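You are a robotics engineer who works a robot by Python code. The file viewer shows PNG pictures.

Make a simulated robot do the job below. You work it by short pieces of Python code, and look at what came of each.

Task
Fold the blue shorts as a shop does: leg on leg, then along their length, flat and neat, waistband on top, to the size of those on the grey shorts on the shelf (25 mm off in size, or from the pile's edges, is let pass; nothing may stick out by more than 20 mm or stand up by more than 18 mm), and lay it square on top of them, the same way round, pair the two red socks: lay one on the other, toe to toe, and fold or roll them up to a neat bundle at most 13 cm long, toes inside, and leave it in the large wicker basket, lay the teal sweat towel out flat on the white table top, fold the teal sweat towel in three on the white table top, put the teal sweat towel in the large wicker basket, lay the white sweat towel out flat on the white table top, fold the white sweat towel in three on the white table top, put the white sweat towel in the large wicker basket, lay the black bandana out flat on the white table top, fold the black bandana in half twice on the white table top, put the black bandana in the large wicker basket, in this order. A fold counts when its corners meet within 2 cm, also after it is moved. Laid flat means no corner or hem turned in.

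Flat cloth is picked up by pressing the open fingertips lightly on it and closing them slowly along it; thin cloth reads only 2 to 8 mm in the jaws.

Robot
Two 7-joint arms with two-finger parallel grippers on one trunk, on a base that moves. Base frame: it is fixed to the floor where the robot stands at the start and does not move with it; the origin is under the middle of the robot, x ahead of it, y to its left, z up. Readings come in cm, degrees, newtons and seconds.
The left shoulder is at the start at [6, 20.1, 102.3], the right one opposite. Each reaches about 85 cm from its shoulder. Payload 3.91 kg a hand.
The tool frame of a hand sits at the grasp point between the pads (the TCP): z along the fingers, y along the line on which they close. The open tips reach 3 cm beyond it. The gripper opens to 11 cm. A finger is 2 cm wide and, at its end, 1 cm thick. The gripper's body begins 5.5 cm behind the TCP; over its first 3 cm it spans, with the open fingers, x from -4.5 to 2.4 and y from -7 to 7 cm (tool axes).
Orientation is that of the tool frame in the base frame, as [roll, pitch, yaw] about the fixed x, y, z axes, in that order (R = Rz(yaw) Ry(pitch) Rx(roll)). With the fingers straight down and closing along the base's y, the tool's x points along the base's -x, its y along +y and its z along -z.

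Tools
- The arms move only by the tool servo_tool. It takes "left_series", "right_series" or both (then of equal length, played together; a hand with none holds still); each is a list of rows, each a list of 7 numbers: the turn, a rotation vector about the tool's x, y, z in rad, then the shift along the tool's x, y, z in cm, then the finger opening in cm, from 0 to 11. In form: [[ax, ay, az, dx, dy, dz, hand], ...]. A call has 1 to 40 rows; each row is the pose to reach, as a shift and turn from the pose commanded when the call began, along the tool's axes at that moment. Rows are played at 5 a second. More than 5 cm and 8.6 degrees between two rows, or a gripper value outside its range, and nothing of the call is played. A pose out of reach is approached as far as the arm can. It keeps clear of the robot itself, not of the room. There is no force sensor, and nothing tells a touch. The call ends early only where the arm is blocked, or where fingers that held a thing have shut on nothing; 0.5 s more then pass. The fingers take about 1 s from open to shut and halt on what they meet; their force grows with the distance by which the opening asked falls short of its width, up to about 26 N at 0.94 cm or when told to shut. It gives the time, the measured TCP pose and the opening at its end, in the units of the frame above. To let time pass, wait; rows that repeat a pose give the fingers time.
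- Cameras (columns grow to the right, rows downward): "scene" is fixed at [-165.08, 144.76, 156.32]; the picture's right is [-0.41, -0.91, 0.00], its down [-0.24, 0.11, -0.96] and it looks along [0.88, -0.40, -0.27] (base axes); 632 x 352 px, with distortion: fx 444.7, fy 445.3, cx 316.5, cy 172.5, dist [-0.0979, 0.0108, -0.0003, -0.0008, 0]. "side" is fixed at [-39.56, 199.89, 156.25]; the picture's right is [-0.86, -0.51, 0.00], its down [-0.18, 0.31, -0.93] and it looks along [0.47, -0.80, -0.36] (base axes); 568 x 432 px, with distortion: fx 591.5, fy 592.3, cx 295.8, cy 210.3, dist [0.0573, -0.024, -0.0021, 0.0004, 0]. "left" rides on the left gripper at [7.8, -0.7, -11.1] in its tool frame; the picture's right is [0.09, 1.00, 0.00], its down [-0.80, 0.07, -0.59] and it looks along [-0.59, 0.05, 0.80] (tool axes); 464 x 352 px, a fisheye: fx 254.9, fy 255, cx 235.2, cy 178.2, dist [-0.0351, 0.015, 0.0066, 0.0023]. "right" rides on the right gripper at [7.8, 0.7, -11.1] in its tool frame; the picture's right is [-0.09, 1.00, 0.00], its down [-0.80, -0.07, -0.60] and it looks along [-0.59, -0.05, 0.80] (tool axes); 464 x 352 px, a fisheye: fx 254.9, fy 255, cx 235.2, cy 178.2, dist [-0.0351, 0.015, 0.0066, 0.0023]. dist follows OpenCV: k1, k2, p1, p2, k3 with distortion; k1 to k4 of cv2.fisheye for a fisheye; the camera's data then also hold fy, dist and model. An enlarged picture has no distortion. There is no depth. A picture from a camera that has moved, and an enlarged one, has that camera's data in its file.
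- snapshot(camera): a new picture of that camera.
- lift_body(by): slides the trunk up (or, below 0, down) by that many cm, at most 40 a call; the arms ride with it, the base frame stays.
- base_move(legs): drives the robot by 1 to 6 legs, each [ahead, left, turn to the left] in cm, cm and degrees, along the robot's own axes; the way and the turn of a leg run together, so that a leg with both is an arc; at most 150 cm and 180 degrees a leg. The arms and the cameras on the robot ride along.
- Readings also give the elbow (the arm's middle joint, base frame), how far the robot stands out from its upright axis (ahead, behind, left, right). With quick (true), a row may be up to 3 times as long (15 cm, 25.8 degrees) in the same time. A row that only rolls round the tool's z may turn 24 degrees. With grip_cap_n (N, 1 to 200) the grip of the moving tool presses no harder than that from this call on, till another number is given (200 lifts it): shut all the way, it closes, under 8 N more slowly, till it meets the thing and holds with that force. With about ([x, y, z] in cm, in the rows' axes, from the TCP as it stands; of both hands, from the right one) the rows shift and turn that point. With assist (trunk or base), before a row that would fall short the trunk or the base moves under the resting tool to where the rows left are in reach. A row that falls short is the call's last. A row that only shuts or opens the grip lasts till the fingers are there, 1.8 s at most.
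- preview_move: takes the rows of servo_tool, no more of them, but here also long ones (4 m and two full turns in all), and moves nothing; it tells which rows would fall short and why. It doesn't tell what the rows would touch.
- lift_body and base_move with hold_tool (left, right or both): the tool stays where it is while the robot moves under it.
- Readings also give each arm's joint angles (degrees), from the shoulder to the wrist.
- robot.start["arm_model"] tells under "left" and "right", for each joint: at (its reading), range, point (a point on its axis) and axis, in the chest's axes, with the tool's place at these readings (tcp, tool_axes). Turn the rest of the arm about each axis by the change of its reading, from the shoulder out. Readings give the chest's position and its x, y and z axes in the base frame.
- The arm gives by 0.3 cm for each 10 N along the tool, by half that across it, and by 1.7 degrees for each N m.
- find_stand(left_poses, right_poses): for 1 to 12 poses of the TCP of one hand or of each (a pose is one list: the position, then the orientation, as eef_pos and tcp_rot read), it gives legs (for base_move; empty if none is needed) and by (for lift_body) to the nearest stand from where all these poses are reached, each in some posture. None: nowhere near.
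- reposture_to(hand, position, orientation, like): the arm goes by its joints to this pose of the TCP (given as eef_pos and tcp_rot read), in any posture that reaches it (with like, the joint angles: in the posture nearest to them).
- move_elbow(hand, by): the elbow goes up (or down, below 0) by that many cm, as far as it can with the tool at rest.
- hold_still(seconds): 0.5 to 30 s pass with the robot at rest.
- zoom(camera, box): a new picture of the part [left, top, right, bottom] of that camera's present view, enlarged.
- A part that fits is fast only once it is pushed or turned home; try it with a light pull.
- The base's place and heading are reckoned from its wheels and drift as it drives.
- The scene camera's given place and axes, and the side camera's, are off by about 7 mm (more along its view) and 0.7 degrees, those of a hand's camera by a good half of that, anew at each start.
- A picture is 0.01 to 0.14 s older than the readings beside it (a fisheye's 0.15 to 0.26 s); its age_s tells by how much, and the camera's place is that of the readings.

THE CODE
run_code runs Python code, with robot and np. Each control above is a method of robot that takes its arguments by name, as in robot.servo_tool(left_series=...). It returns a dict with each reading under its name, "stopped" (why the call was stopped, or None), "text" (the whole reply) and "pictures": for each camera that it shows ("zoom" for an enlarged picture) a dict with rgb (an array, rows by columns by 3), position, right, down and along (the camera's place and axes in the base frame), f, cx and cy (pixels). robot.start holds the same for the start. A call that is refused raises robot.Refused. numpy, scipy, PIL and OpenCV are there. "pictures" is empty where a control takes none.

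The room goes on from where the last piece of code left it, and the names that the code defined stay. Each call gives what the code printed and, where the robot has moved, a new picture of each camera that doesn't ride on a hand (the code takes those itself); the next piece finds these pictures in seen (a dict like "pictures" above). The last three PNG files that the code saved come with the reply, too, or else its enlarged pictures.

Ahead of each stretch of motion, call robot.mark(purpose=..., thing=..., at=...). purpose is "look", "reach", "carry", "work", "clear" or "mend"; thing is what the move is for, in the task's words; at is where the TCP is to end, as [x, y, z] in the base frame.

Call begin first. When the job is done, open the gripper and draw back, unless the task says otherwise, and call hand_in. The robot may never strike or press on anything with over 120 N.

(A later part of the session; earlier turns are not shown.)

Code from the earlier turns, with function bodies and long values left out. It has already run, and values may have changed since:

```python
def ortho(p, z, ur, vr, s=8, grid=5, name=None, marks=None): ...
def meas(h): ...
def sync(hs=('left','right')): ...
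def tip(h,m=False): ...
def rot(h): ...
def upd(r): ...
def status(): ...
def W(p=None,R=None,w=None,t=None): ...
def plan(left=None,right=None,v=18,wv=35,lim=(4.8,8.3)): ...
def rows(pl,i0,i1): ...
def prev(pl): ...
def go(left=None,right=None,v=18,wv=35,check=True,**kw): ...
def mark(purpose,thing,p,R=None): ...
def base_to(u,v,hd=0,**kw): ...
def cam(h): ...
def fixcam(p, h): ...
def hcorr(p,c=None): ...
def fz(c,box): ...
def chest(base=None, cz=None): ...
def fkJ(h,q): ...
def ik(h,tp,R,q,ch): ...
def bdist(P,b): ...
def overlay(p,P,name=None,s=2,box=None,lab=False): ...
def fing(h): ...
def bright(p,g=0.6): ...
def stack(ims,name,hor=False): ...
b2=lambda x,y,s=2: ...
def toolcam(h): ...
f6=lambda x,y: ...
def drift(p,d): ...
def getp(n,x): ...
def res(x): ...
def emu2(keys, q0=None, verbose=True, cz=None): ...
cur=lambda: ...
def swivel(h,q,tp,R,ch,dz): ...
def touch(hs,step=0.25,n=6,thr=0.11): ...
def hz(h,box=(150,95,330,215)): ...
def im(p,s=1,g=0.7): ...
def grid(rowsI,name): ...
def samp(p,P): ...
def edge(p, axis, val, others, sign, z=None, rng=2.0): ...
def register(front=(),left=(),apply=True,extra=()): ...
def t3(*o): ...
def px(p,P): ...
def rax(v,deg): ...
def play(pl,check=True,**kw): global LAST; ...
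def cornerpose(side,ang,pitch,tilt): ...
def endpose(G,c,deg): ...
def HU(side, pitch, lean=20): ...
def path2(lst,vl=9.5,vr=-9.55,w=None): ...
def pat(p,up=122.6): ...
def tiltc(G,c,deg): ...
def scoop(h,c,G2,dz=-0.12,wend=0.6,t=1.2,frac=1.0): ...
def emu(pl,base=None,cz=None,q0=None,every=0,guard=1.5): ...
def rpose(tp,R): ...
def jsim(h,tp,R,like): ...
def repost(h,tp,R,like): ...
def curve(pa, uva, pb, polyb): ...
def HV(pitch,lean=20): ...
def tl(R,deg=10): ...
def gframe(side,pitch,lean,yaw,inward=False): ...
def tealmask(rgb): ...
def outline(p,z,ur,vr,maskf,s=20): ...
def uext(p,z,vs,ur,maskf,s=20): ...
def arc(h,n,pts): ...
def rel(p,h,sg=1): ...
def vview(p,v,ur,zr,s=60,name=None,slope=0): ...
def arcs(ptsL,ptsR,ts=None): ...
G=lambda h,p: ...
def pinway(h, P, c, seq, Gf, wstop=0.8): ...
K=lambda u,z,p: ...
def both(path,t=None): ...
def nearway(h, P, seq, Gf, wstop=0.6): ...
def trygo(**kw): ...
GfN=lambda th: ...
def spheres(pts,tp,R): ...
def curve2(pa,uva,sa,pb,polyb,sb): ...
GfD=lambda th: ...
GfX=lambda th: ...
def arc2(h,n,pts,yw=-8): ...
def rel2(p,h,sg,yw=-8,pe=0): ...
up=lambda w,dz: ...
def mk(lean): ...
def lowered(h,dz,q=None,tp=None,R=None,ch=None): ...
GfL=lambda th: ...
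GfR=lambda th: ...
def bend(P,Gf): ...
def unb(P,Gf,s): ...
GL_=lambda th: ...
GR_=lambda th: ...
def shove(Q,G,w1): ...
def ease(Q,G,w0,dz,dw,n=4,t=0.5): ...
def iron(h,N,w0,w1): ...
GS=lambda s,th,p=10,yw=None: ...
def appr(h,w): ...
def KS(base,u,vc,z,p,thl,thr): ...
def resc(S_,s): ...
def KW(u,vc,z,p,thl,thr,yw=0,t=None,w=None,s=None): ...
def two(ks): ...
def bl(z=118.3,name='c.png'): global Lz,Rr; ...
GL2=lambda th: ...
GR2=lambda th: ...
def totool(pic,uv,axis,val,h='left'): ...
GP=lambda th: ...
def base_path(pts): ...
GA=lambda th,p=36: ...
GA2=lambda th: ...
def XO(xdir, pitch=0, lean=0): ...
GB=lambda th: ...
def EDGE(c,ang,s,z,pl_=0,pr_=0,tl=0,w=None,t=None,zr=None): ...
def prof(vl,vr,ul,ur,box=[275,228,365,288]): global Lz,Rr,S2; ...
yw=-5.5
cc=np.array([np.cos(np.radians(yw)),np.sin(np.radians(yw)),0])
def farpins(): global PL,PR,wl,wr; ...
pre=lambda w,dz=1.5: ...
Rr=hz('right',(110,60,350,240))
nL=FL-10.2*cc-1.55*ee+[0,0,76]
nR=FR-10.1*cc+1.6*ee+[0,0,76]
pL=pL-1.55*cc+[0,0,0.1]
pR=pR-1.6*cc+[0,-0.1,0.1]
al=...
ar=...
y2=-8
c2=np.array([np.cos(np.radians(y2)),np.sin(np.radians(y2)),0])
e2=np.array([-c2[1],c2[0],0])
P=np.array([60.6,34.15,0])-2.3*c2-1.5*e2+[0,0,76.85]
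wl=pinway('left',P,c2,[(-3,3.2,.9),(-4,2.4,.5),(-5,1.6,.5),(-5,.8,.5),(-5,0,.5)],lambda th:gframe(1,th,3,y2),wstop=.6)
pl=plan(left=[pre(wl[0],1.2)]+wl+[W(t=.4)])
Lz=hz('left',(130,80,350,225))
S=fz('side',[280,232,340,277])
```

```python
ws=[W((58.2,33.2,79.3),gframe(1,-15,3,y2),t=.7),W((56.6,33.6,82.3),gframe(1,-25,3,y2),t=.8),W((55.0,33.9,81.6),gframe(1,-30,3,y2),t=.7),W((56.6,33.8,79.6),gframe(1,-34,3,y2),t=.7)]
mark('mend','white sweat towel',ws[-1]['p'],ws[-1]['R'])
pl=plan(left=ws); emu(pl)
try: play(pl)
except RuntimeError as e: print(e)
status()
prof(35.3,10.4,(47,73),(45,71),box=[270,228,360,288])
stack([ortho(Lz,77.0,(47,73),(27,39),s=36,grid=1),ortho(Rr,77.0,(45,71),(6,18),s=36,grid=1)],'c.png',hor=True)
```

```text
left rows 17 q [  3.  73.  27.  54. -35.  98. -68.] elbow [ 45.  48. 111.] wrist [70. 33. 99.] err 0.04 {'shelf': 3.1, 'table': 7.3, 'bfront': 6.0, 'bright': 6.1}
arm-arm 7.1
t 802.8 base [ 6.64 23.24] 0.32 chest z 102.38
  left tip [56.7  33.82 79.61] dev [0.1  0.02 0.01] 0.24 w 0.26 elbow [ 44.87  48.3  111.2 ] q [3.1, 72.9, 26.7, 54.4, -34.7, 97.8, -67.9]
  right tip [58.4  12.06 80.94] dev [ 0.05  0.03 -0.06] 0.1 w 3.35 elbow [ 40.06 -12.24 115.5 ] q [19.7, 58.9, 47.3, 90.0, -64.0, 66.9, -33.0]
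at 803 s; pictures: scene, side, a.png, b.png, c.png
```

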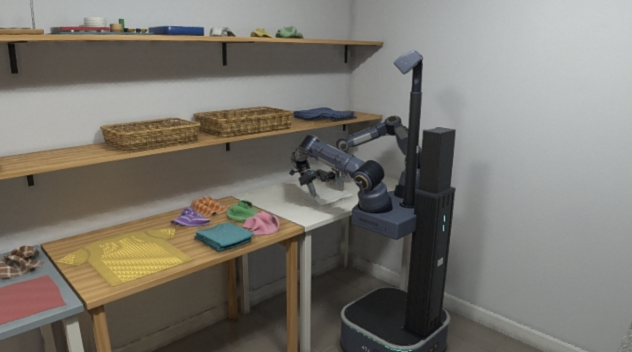

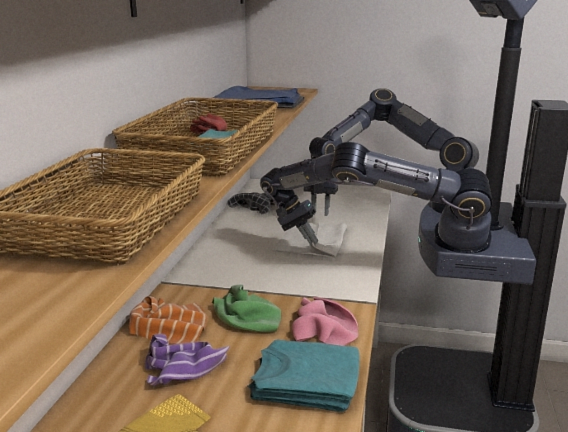

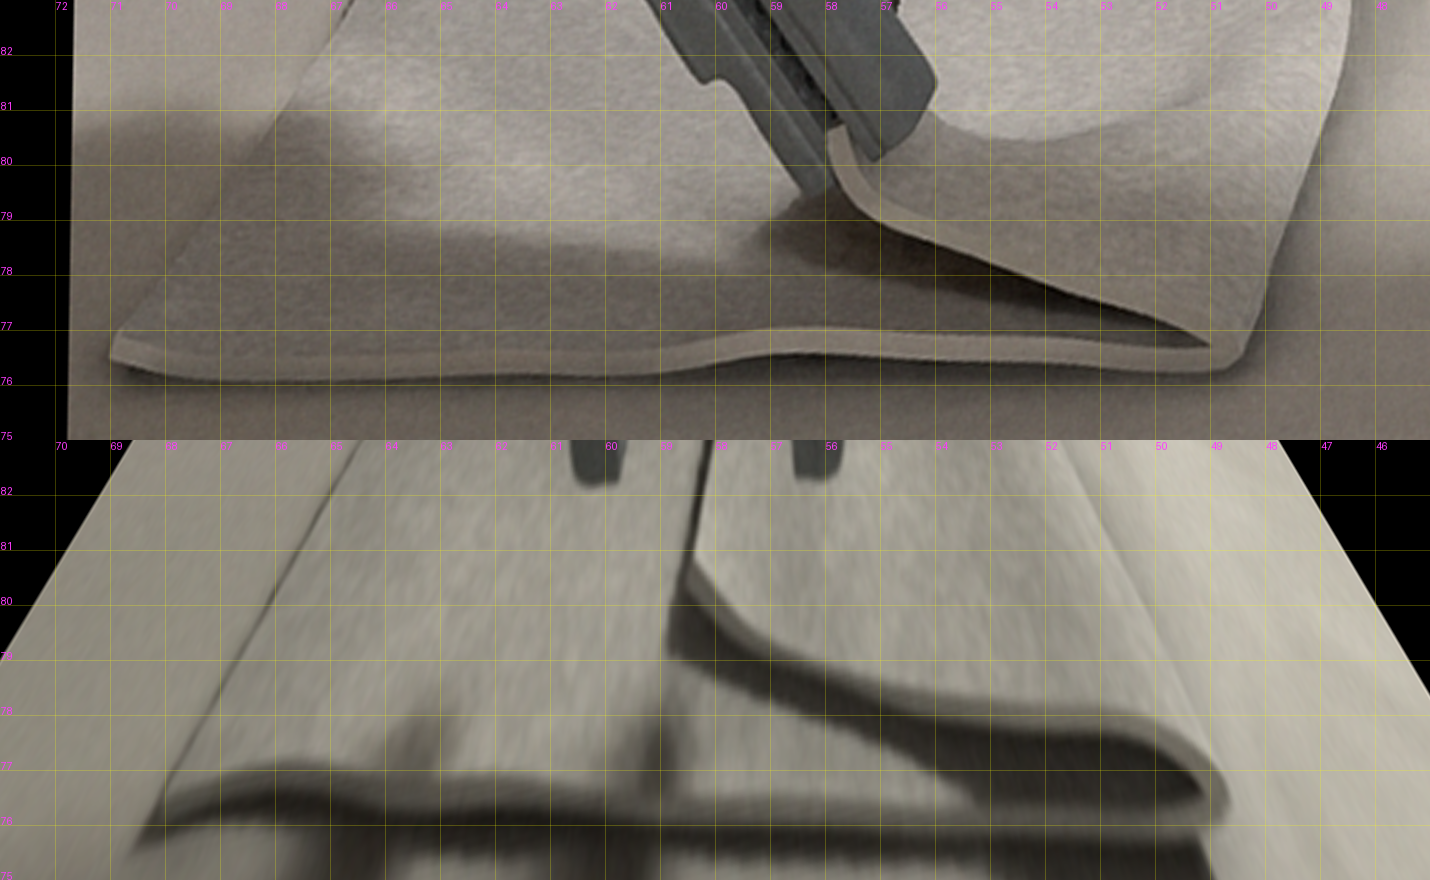

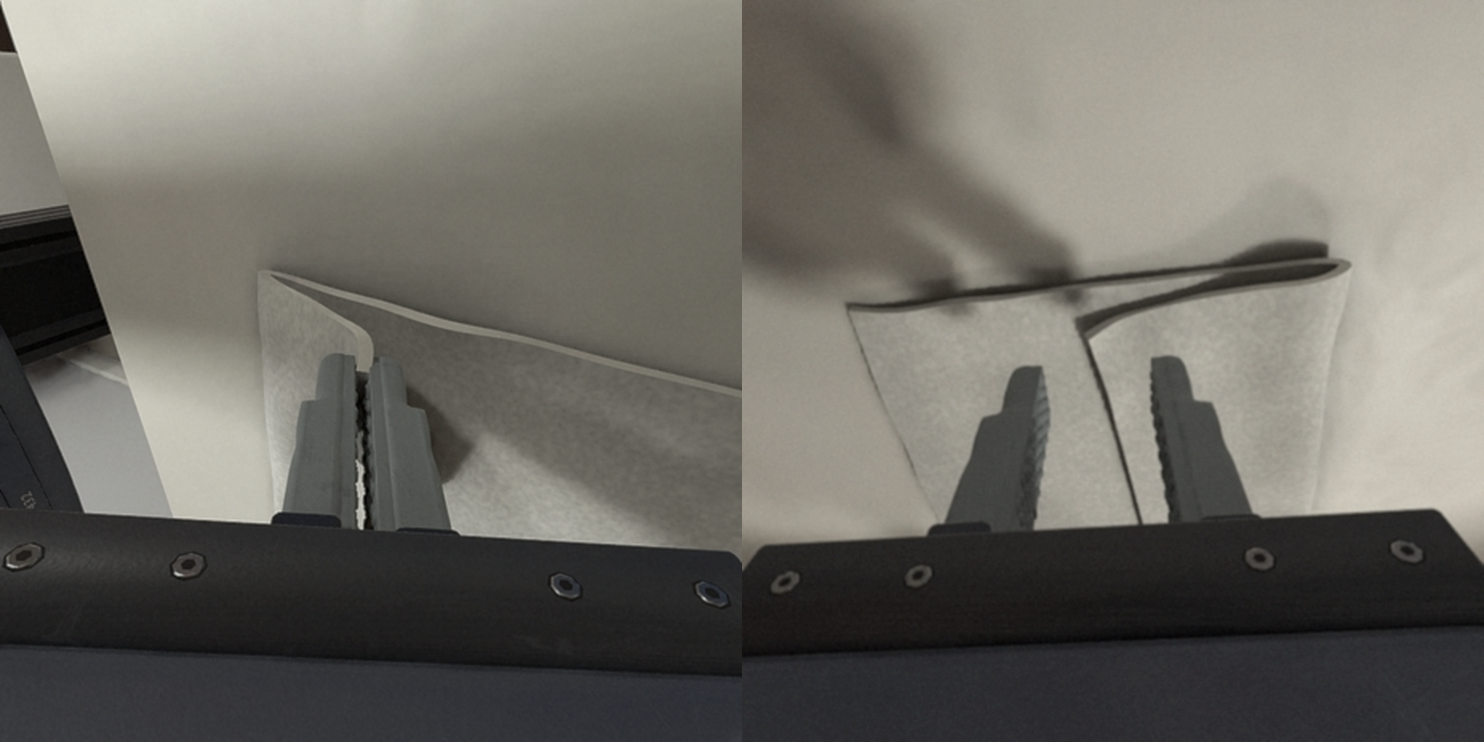

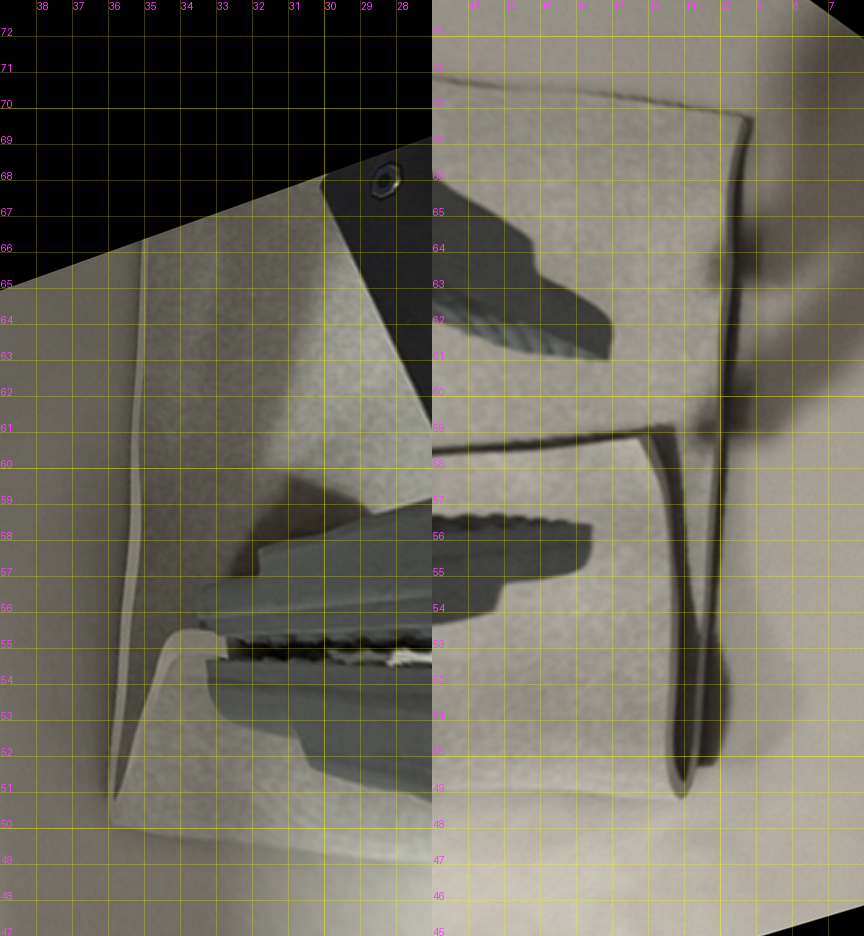

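```python
y3=0; c3=np.array([1.,0,0]); e3=np.array([0,1.,0])
P=np.array([56.5,13.3,76.83])
wr=pinway('right',P,c3,[(-3,3.3,.9),(-4,2.4,.5),(-5,1.6,.5),(-5,.8,.5),(-5,0,.5)],lambda th:gframe(-1,th,3,y3),wstop=.6)
mark('mend','white sweat towel',wr[-1]['p'],wr[-1]['R'])
pl=plan(right=[pre(wr[0],1.2)]+wr+[W(t=.4)]); emu(pl)
try: play(pl)
except RuntimeError as e: print(e)
status()
Rr=hz('right',(110,80,330,225)); S=fz('side',[290,205,360,260])
stack([im(Rr,1.7,.8),im(S,1.4,1.0)],'a.png',hor=True); ortho(cam('right'),76.8,(45,71),(6,18),s=36,grid=1,name='b.png')
```

```text
right rows 22 q [ 19.  65.  46.  88. -64.  68. -38.] elbow [ 42. -11. 112.] wrist [ 59.  12. 100.] err 0.05 {'shelf': 7.0}
arm-arm 6.8
t 807.8 base [ 6.64 23.24] 0.32 chest z 102.38
  left tip [56.69 33.84 79.59] dev [ 0.09  0.04 -0.01] 0.24 w 0.26 elbow [ 44.87  48.3  111.2 ] q [3.1, 72.9, 26.7, 54.4, -34.7, 97.7, -67.9]
  right tip [56.89 13.31 76.78] dev [ 0.09  0.01 -0.03] 0.12 w 0.28 elbow [ 41.85 -11.02 112.7 ] q [18.3, 64.8, 44.7, 87.7, -63.6, 67.4, -38.3]
at 808 s; pictures: scene, side, a.png, b.png
```

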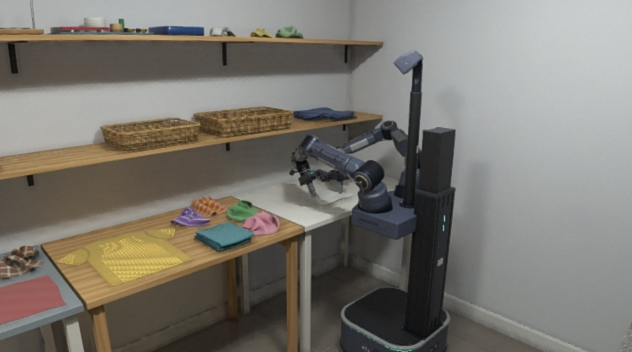

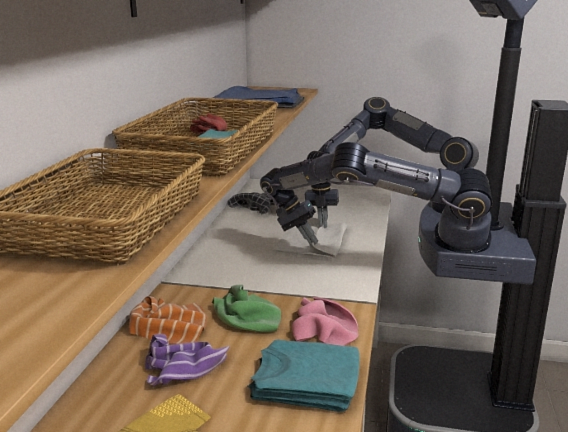

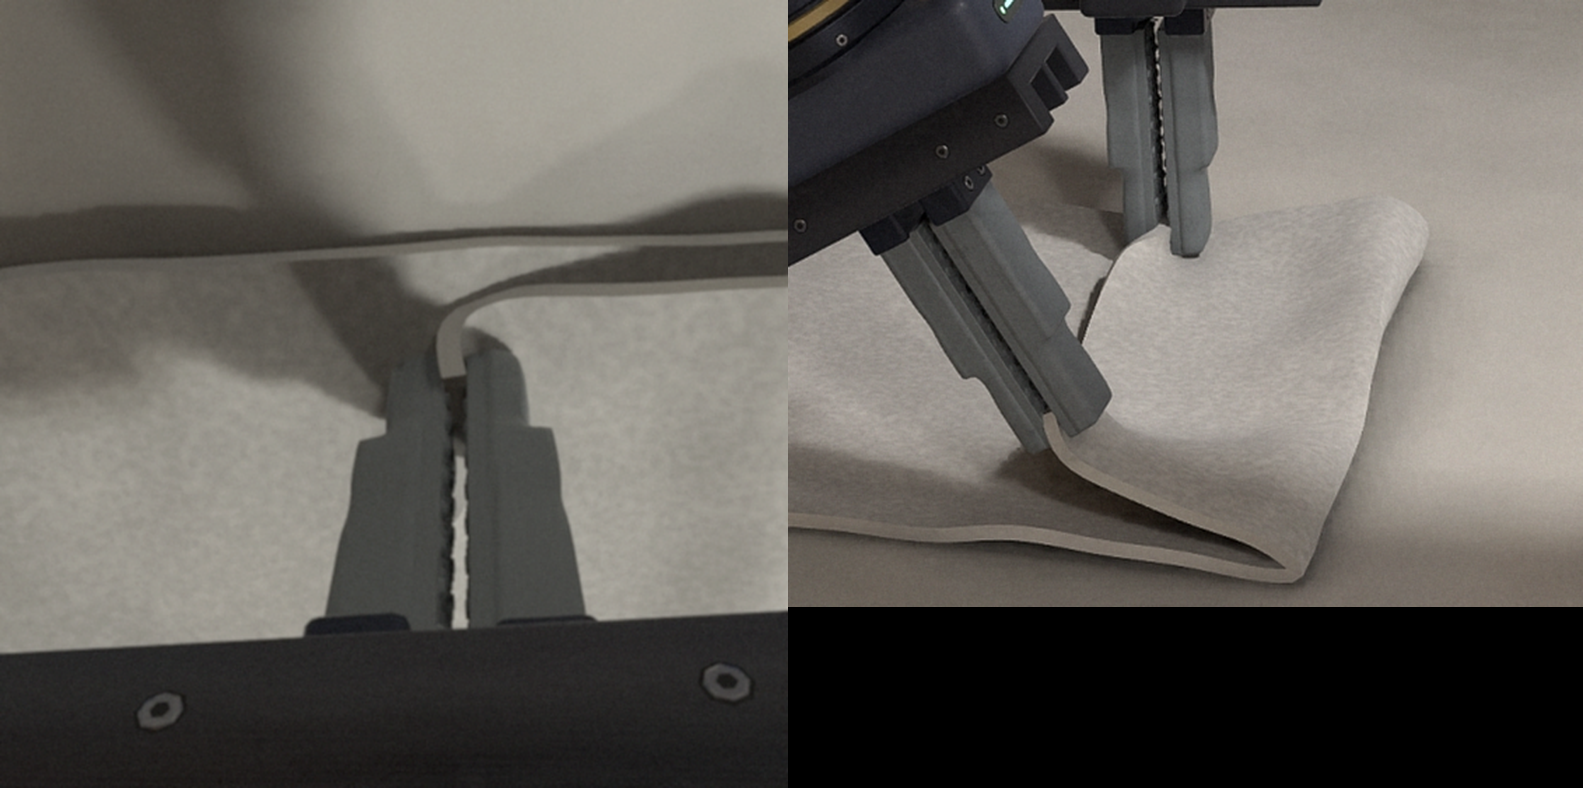

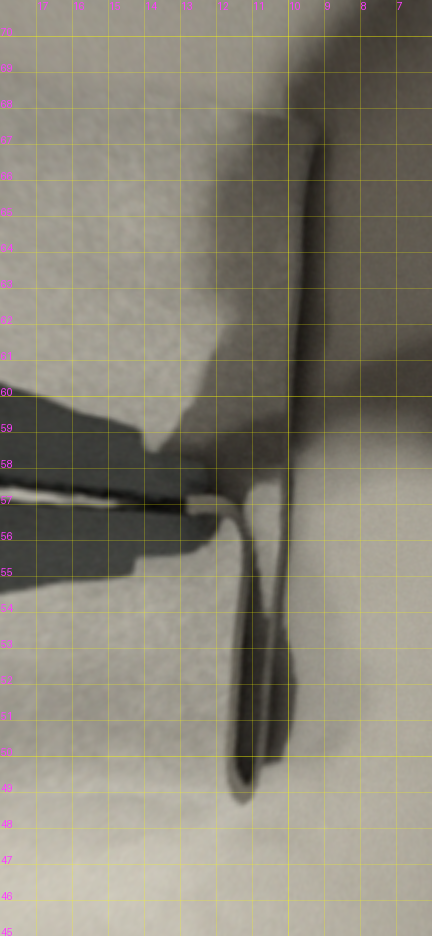

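```python
yw=-6; cc=np.array([np.cos(np.radians(yw)),np.sin(np.radians(yw)),0]); ee=np.array([-cc[1],cc[0],0])
tL=np.array([57.85,33.55,78.3]); tR=np.array([55.4,12.15,78.3])
wl=[W((56.6,33.8,80.2),gframe(1,-30,3,-7),t=.7),W(tL-2.3*cc+[0,0,3.9],gframe(1,-28,3,yw),t=.9),W(tL-3.2*cc+[0,0,3.2],gframe(1,-30,3,yw),t=.6),W(tL-1.0*cc+[0,0,1.5],gframe(1,-33,3,yw),t=.7),W(tL,gframe(1,-34,3,yw),t=.6)]
wr=[W((56.3,13.0,79.6),gframe(-1,-16,3,-3),t=.7),W(tR-2.3*cc+[0,0,3.9],gframe(-1,-28,3,yw),t=.9),W(tR-3.2*cc+[0,0,3.2],gframe(-1,-30,3,yw),t=.6),W(tR-1.0*cc+[0,0,1.5],gframe(-1,-33,3,yw),t=.7),W(tR,gframe(-1,-34,3,yw),t=.6)]
mark('work','white sweat towel',tL,wl[-1]['R'])
pl=plan(left=wl,right=wr); emu(pl)
try: play(pl)
except RuntimeError as e: print(e)
status()
prof(35.3,10.4,(47,73),(45,71),box=[270,228,360,288])
L=cam('left');R_=cam('right')
stack([ortho(L,76.7,(47,73),(27,39),s=36,grid=1),ortho(R_,76.7,(45,71),(6,18),s=36,grid=1)],'c.png',hor=True)
```

```text
left rows 20 q [  3.  76.  26.  49. -34.  99. -68.] elbow [ 46.  47. 109.] wrist [71. 33. 98.] err 0.05 {'shelf': 3.6, 'table': 6.0, 'bfront': 6.3, 'bright': 6.4}
right rows 20 q [ 16.  76.  45.  61. -45.  96. -49.] elbow [ 44.  -8. 107.] wrist [68. 10. 98.] err 0.05 {'shelf': 4.9, 'table': 6.0}
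arm-arm 6.5
t 812.3 base [ 6.64 23.24] 0.32 chest z 102.36
  left tip [57.92 33.52 78.3 ] dev [ 0.07 -0.03  0.  ] 0.26 w 0.26 elbow [ 45.33  47.57 109.4 ] q [3.0, 76.1, 26.9, 49.3, -35.0, 98.6, -67.9]
  right tip [55.53 12.16 78.21] dev [ 0.13  0.01 -0.09] 0.28 w 0.26 elbow [ 44.31  -8.13 107.3 ] q [15.4, 75.7, 44.9, 60.7, -44.7, 96.3, -49.1]
at 812 s; pictures: scene, side, a.png, b.png, c.png
```

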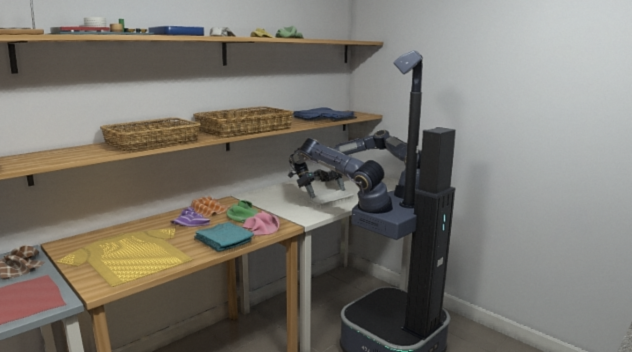

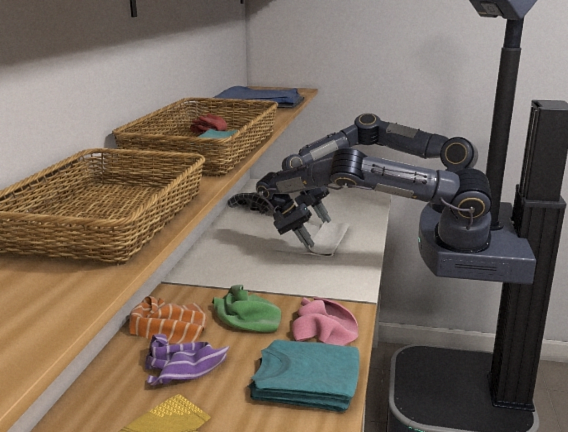

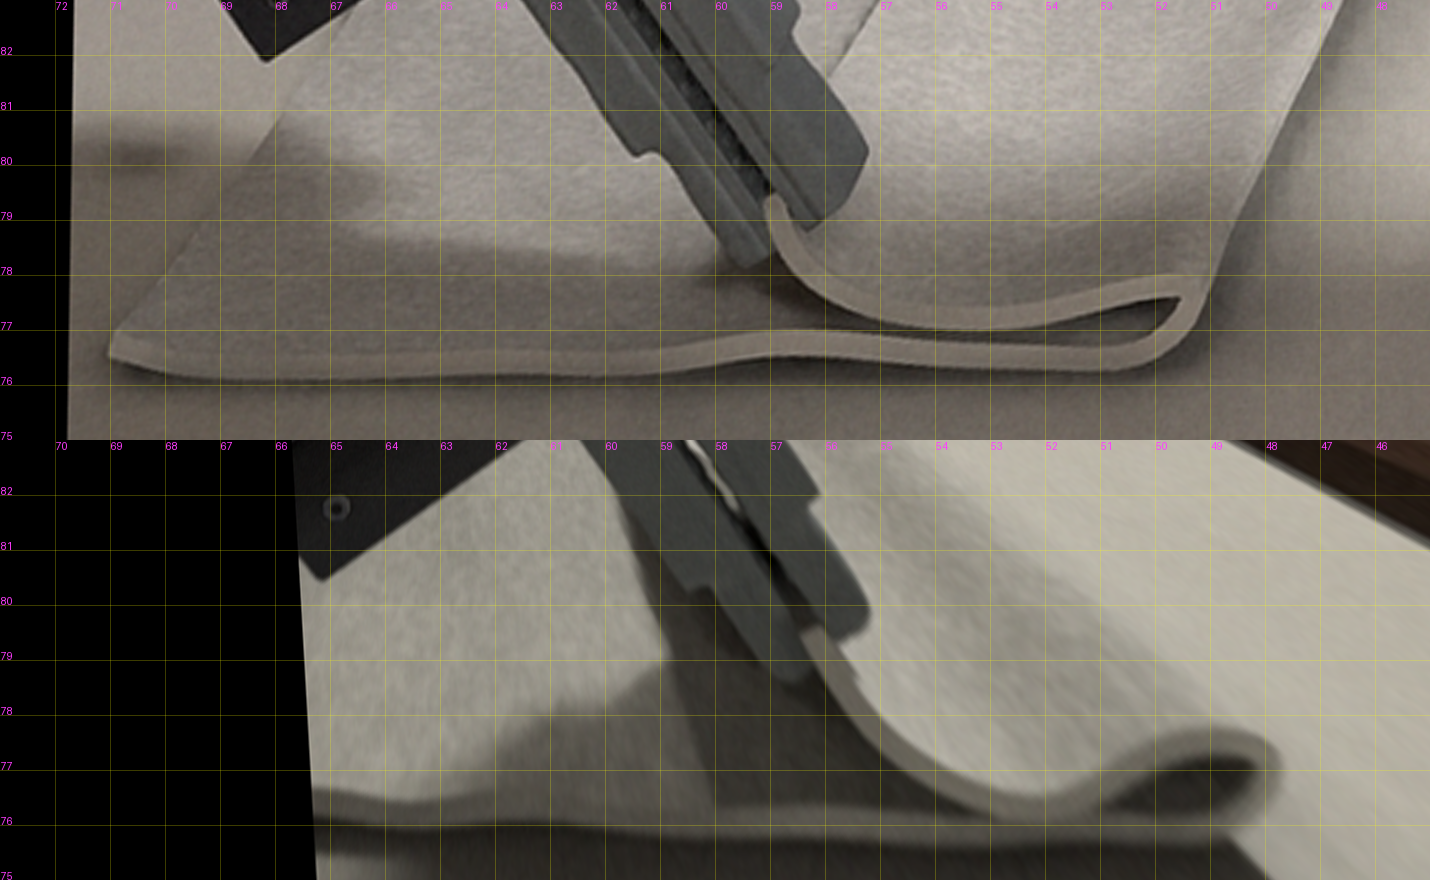

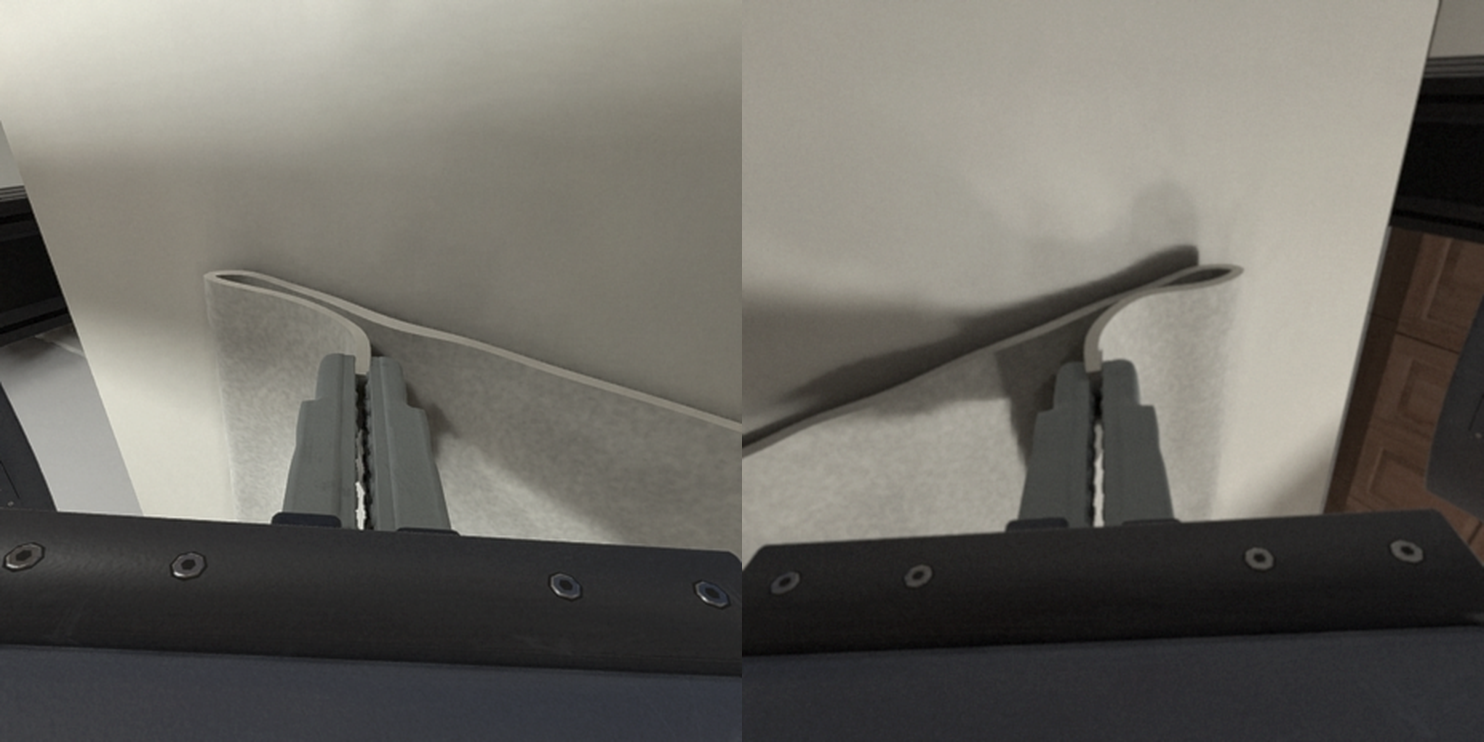

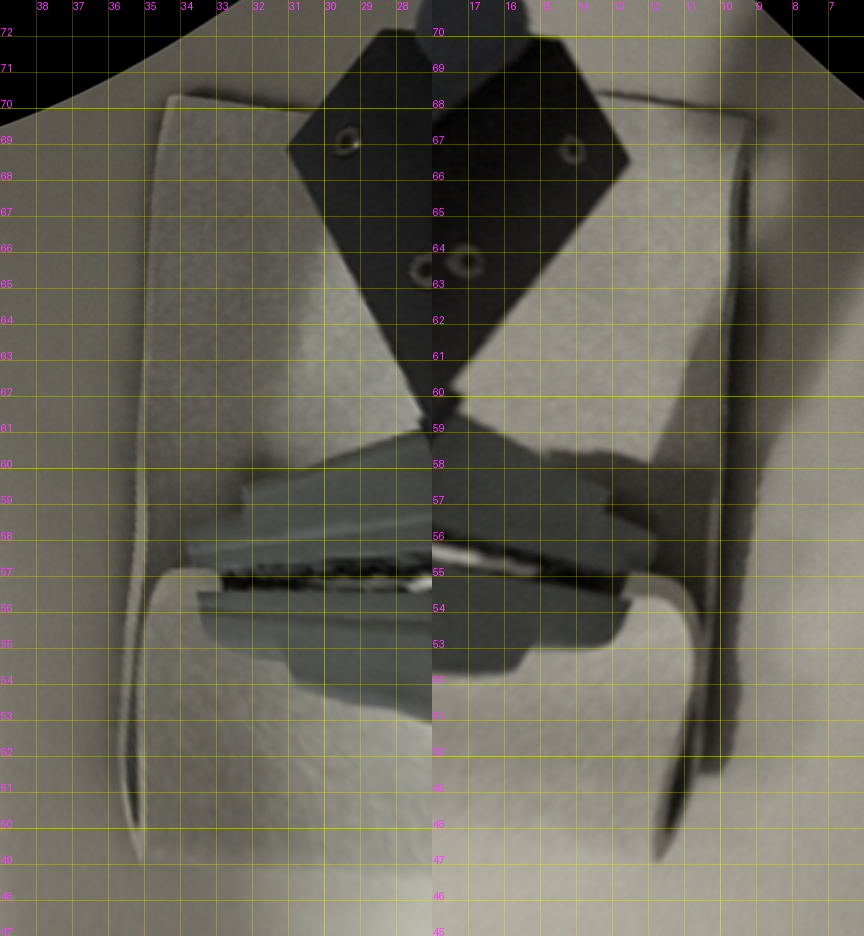

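```python
rl=rel2(tL,'left',-1,yw)[1:]; rr=rel2(tR,'right',-1,yw)[1:]
mark('clear','white sweat towel',rl[-1]['p'],rl[-1]['R'])
pl=plan(left=rl,right=rr); emu(pl)
try: play(pl)
except RuntimeError as e: print(e)
status()
prof(35.3,10.4,(47,73),(45,71),box=[270,228,360,288])
stack([ortho(Lz,77.0,(47,73),(27,39),s=36,grid=1),ortho(Rr,77.0,(45,71),(6,18),s=36,grid=1)],'c.png',hor=True)
```

```text
left rows 12 q [  6.  59.  29.  73. -40.  75. -61.] elbow [ 42.  52. 118.] wrist [ 64.  34. 105.] err 0.02 {'shelf': 3.1, 'table': 6.1, 'bfront': 5.7, 'bright': 5.7}
right rows 12 q [ 18.  61.  47.  81. -53.  78. -40.] elbow [ 41. -11. 114.] wrist [ 62.  10. 105.] err 0.02 {'shelf': 4.3, 'table': 6.1}
arm-arm 7.5
t 815.5 base [ 6.64 23.24] 0.32 chest z 102.43
  left tip [59.4  33.44 81.88] dev [ 0.06  0.05 -0.02] 0.22 w 4.85 elbow [ 41.56  51.58 117.7 ] q [5.2, 59.4, 28.1, 72.7, -39.9, 74.9, -61.2]
  right tip [56.96 12.   81.85] dev [ 0.06  0.01 -0.05] 0.09 w 5.08 elbow [ 41.03 -11.44 114.3 ] q [18.4, 61.7, 47.4, 81.5, -53.8, 77.6, -39.9]
at 816 s; pictures: scene, side, a.png, b.png, c.png
```

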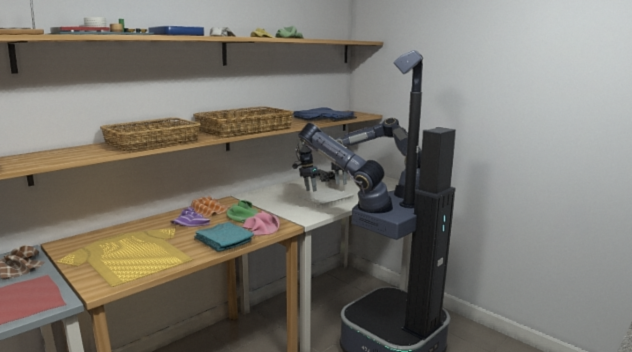

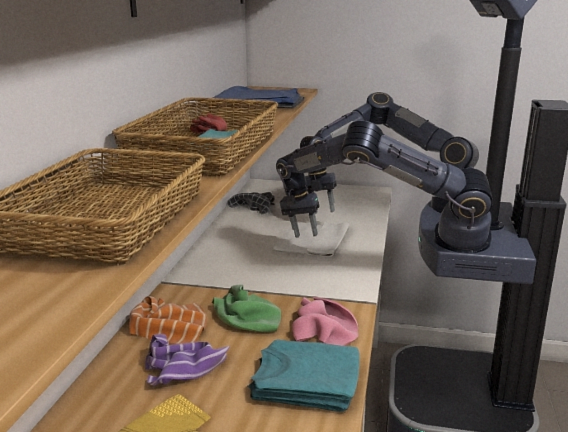

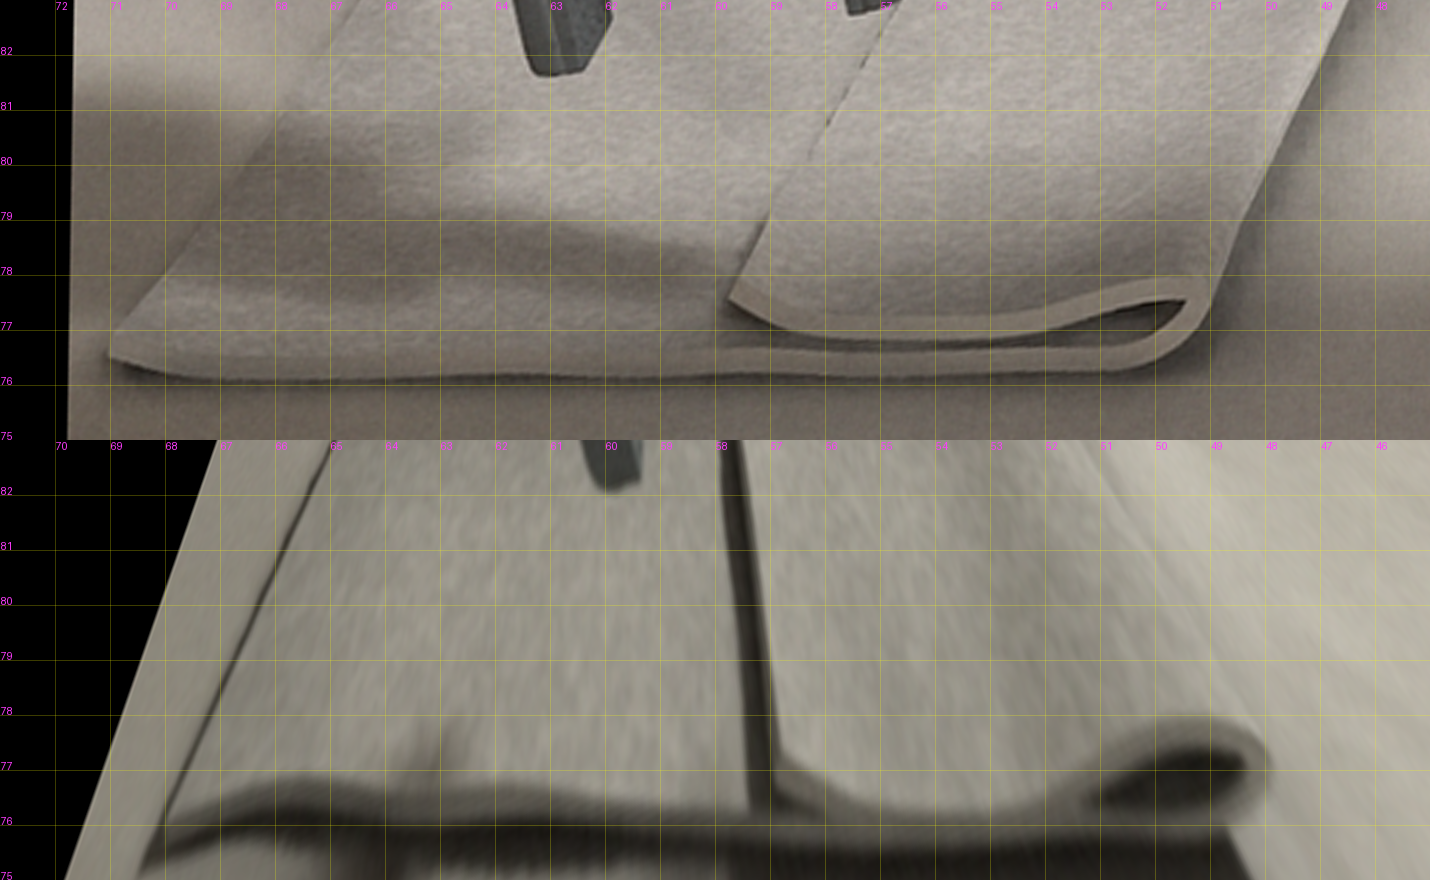

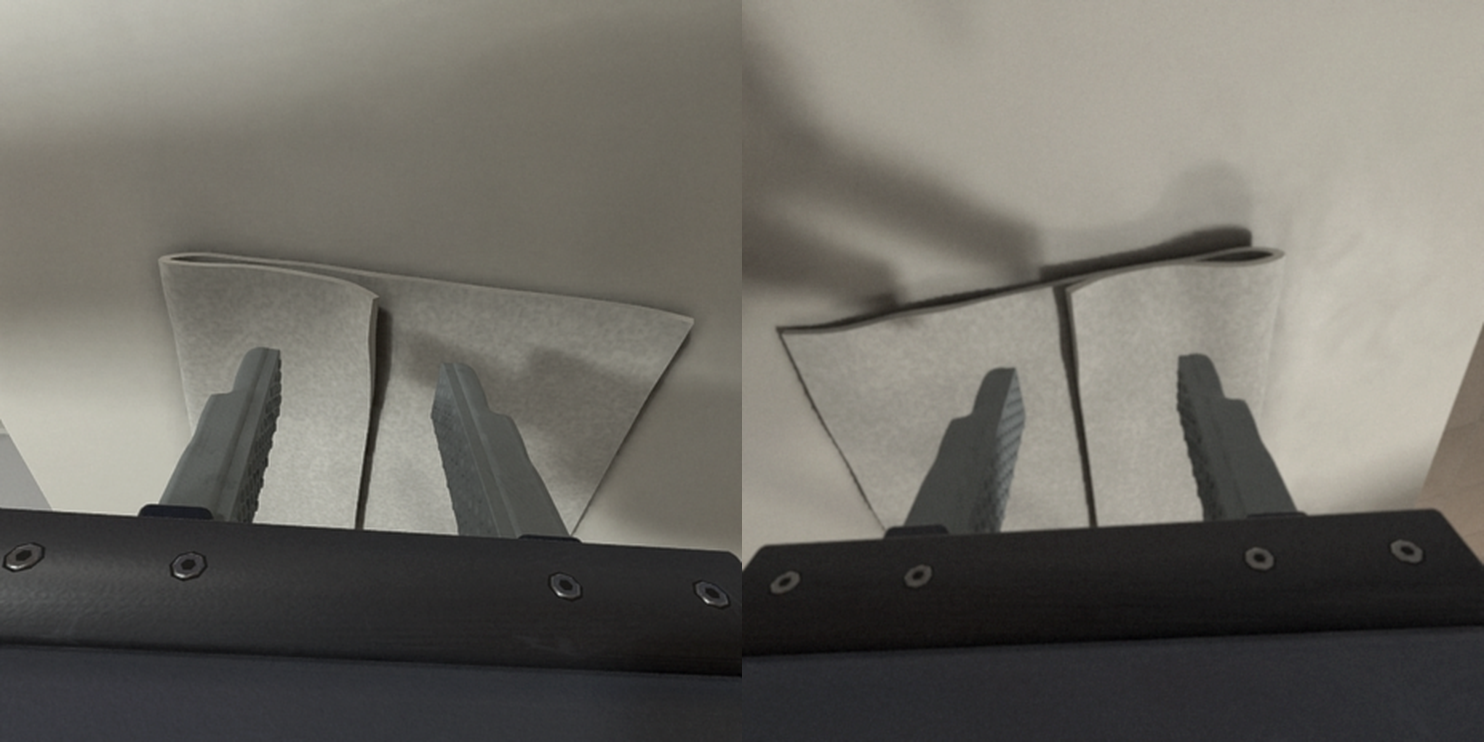

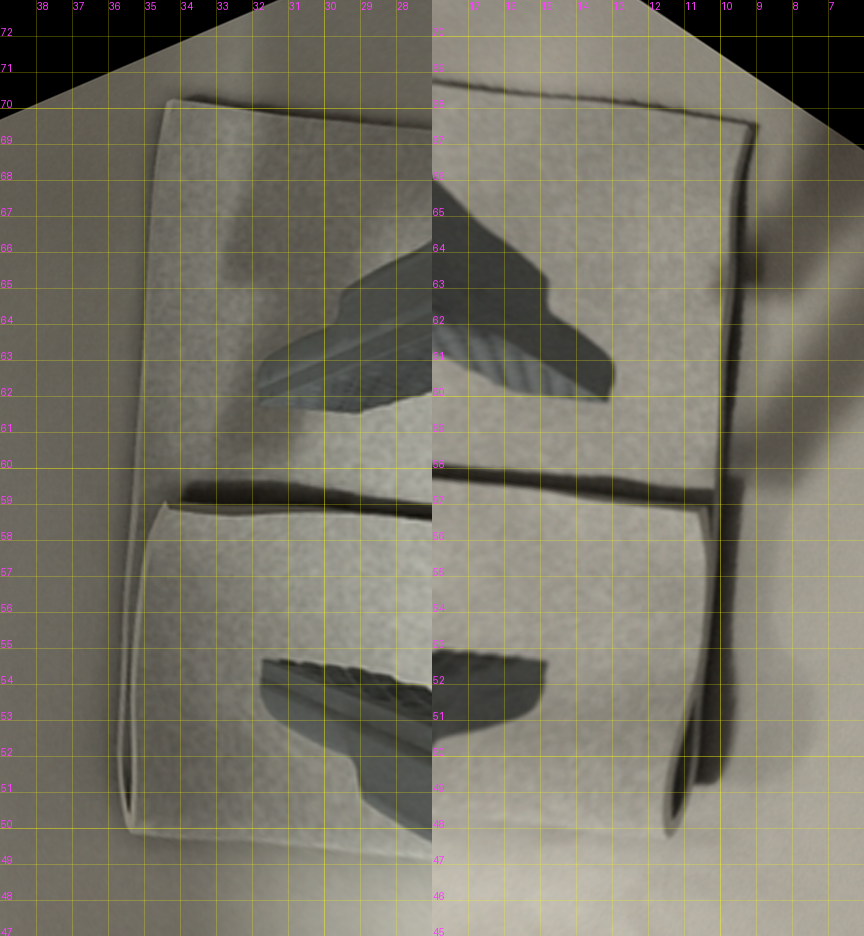

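```python
aL=np.array([54.95,34.0,76.88]); aR=np.array([52.8,11.8,76.85])
GL=gframe(1,0,1,yw); GR=gframe(-1,0,1,yw)
mark('work','white sweat towel',aL,GL)
go(left=[W(aL+[-0.4,0,2.2],GL,6.3,.9),W(aL+[-0.15,0,0.8],t=.4),W(aL,t=.5),W(t=.4)],right=[W(aR+[-0.4,0,2.2],GR,6.2,.9),W(aR+[-0.15,0,0.8],t=.4),W(aR,t=.5),W(t=.4)]); status()
FL=np.array([70.45,34.45,0]);FR=np.array([67.8,9.5,0]); farpins()
mark('reach','white sweat towel',wl[-1]['p'],wl[-1]['R'])
pl=plan(left=[W(aL+[0.3,0,2.6],t=.5),W(wl[0]['p']+[-3,0,3.2],None,4.5),pre(wl[0],2.3)],right=[W(aR+[0.3,0,2.6],t=.5),W(wr[0]['p']+[-3,0,3.2],None,4.5),pre(wr[0],2.3)],v=14); emu(pl); play(pl); status()
Lz=hz('left',(60,50,350,240)); Rr=hz('right',(110,50,400,240)); S2=fz('side',[270,228,360,288])
stack([ortho(Lz,76.5,(56,74),(27,39),s=50,grid=1),ortho(Rr,76.5,(54,72),(5,17),s=50,grid=1)],'a.png',hor=True); vview(S2,35.3,(47,73),(75,81),s=55,slope=-0.085,name='b.png')
```

```text
t 818.2 base [ 6.63 23.24] 0.32 chest z 102.4
  left tip [54.99 34.   76.91] dev [0.04 0.   0.03] 0.18 w 6.14 elbow [ 39.52  52.95 120.4 ] q [6.5, 53.3, 23.5, 96.9, -52.9, 49.9, -45.8]
  right tip [52.91 11.85 76.83] dev [ 0.11  0.05 -0.02] 0.23 w 6.16 elbow [ 39.76 -12.44 115.9 ] q [20.0, 58.0, 42.2, 102.2, -69.5, 59.2, -22.4]
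left rows 12 q [  3.  71.  28.  52. -46.  72. -68.] elbow [ 45.  48. 112.] wrist [ 71.  34. 102.] err 0.02 {'shelf': 3.4, 'bfront': 6.0, 'bright': 6.0}
right rows 12 q [ 14.  71.  45.  62. -62.  75. -48.] elbow [ 44.  -8. 110.] wrist [ 68.  10. 102.] err 0.05 {'shelf': 4.5}
arm-arm 6.7
t 821.1 base [ 6.64 23.24] 0.32 chest z 102.51
  left tip [69.5  32.91 78.56] dev [ 0.06 -0.03  0.05] 0.23 w 3.5 elbow [ 44.46  48.35 112.5 ] q [2.6, 70.7, 26.8, 52.5, -44.8, 71.6, -68.0]
  right tip [67.23 11.13 78.38] dev [ 0.11 -0.05 -0.07] 0.41 w 3.46 elbow [ 43.74  -8.22 110.1 ] q [14.3, 71.2, 45.5, 62.7, -63.0, 74.9, -47.6]
at 821 s; pictures: scene, side, a.png, b.png
```

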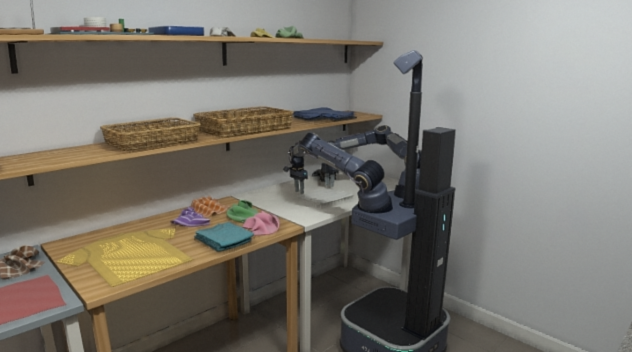

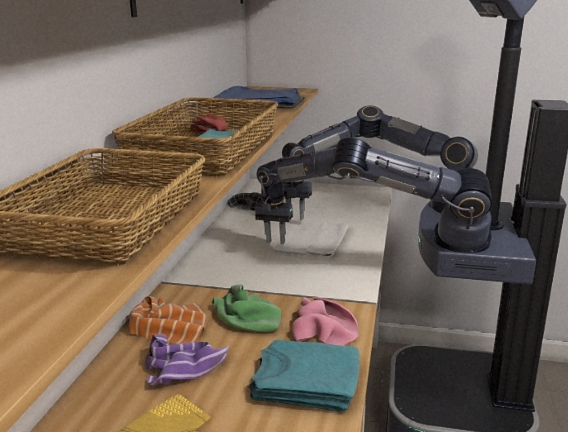

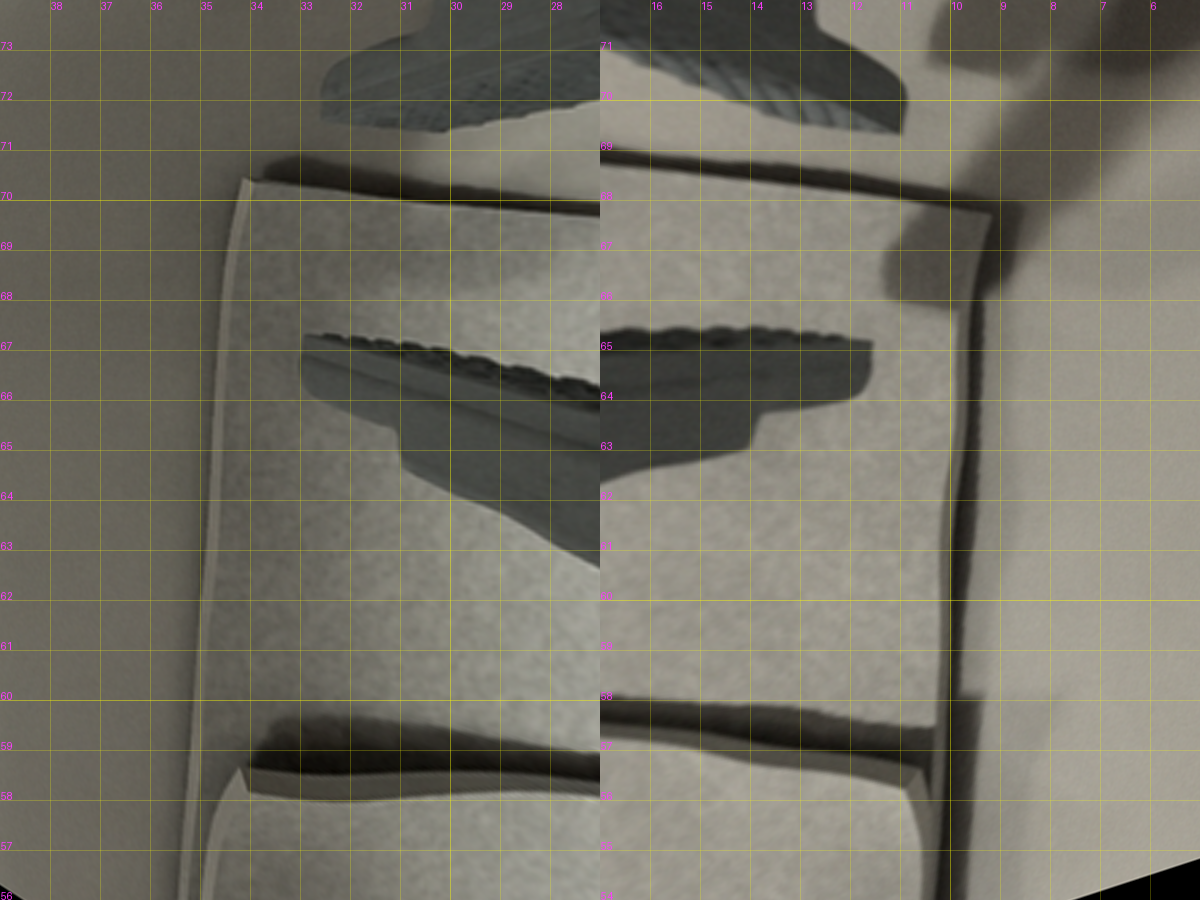

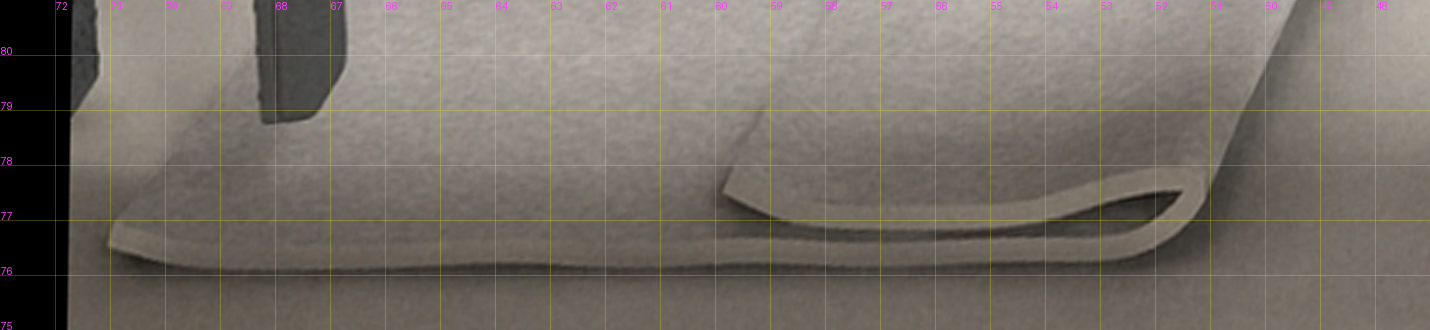

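```python
FL=np.array([70.4,34.25,0]);FR=np.array([67.8,9.4,0]); farpins()
pl=plan(left=wl+[W(t=.4)],right=wr+[W(t=.4)]); emu(pl)
try: play(pl)
except RuntimeError as e: print(e)
status()
Lz=hz('left',(150,95,330,215)); Rz_=hz('right',(150,95,330,215)); S=fz('side',[262,215,352,283])
stack([im(Lz,1.7,.8),im(Rz_,1.7,.8)],'a.png',hor=True); im(S,1.8,1.0).save('b.png')
```

```text
left rows 18 q [  4.  71.  26.  57. -45.  68. -66.] elbow [ 45.  49. 112.] wrist [ 69.  34. 100.] err 0.05 {'shelf': 3.7, 'bfront': 6.5, 'bright': 6.5}
right rows 18 q [ 16.  72.  45.  66. -64.  72. -46.] elbow [ 44.  -9. 109.] wrist [ 67.  10. 100.] err 0.05 {'shelf': 5.0}
arm-arm 7.7
t 830.2 base [ 6.64 23.24] 0.32 chest z 102.44
  left tip [68.   32.81 76.65] dev [ 0.05 -0.09  0.38] 0.16 w 0.28 elbow [ 44.5   48.99 112.  ] q [3.9, 71.0, 27.1, 56.4, -46.1, 69.1, -65.9]
  right tip [65.86 11.3  76.33] dev [0.18 0.07 0.12] 0.17 w 0.53 elbow [ 43.74  -8.77 109.5 ] q [15.5, 71.7, 44.2, 66.1, -63.1, 71.9, -45.9]
at 830 s; pictures: scene, side, a.png, b.png
```

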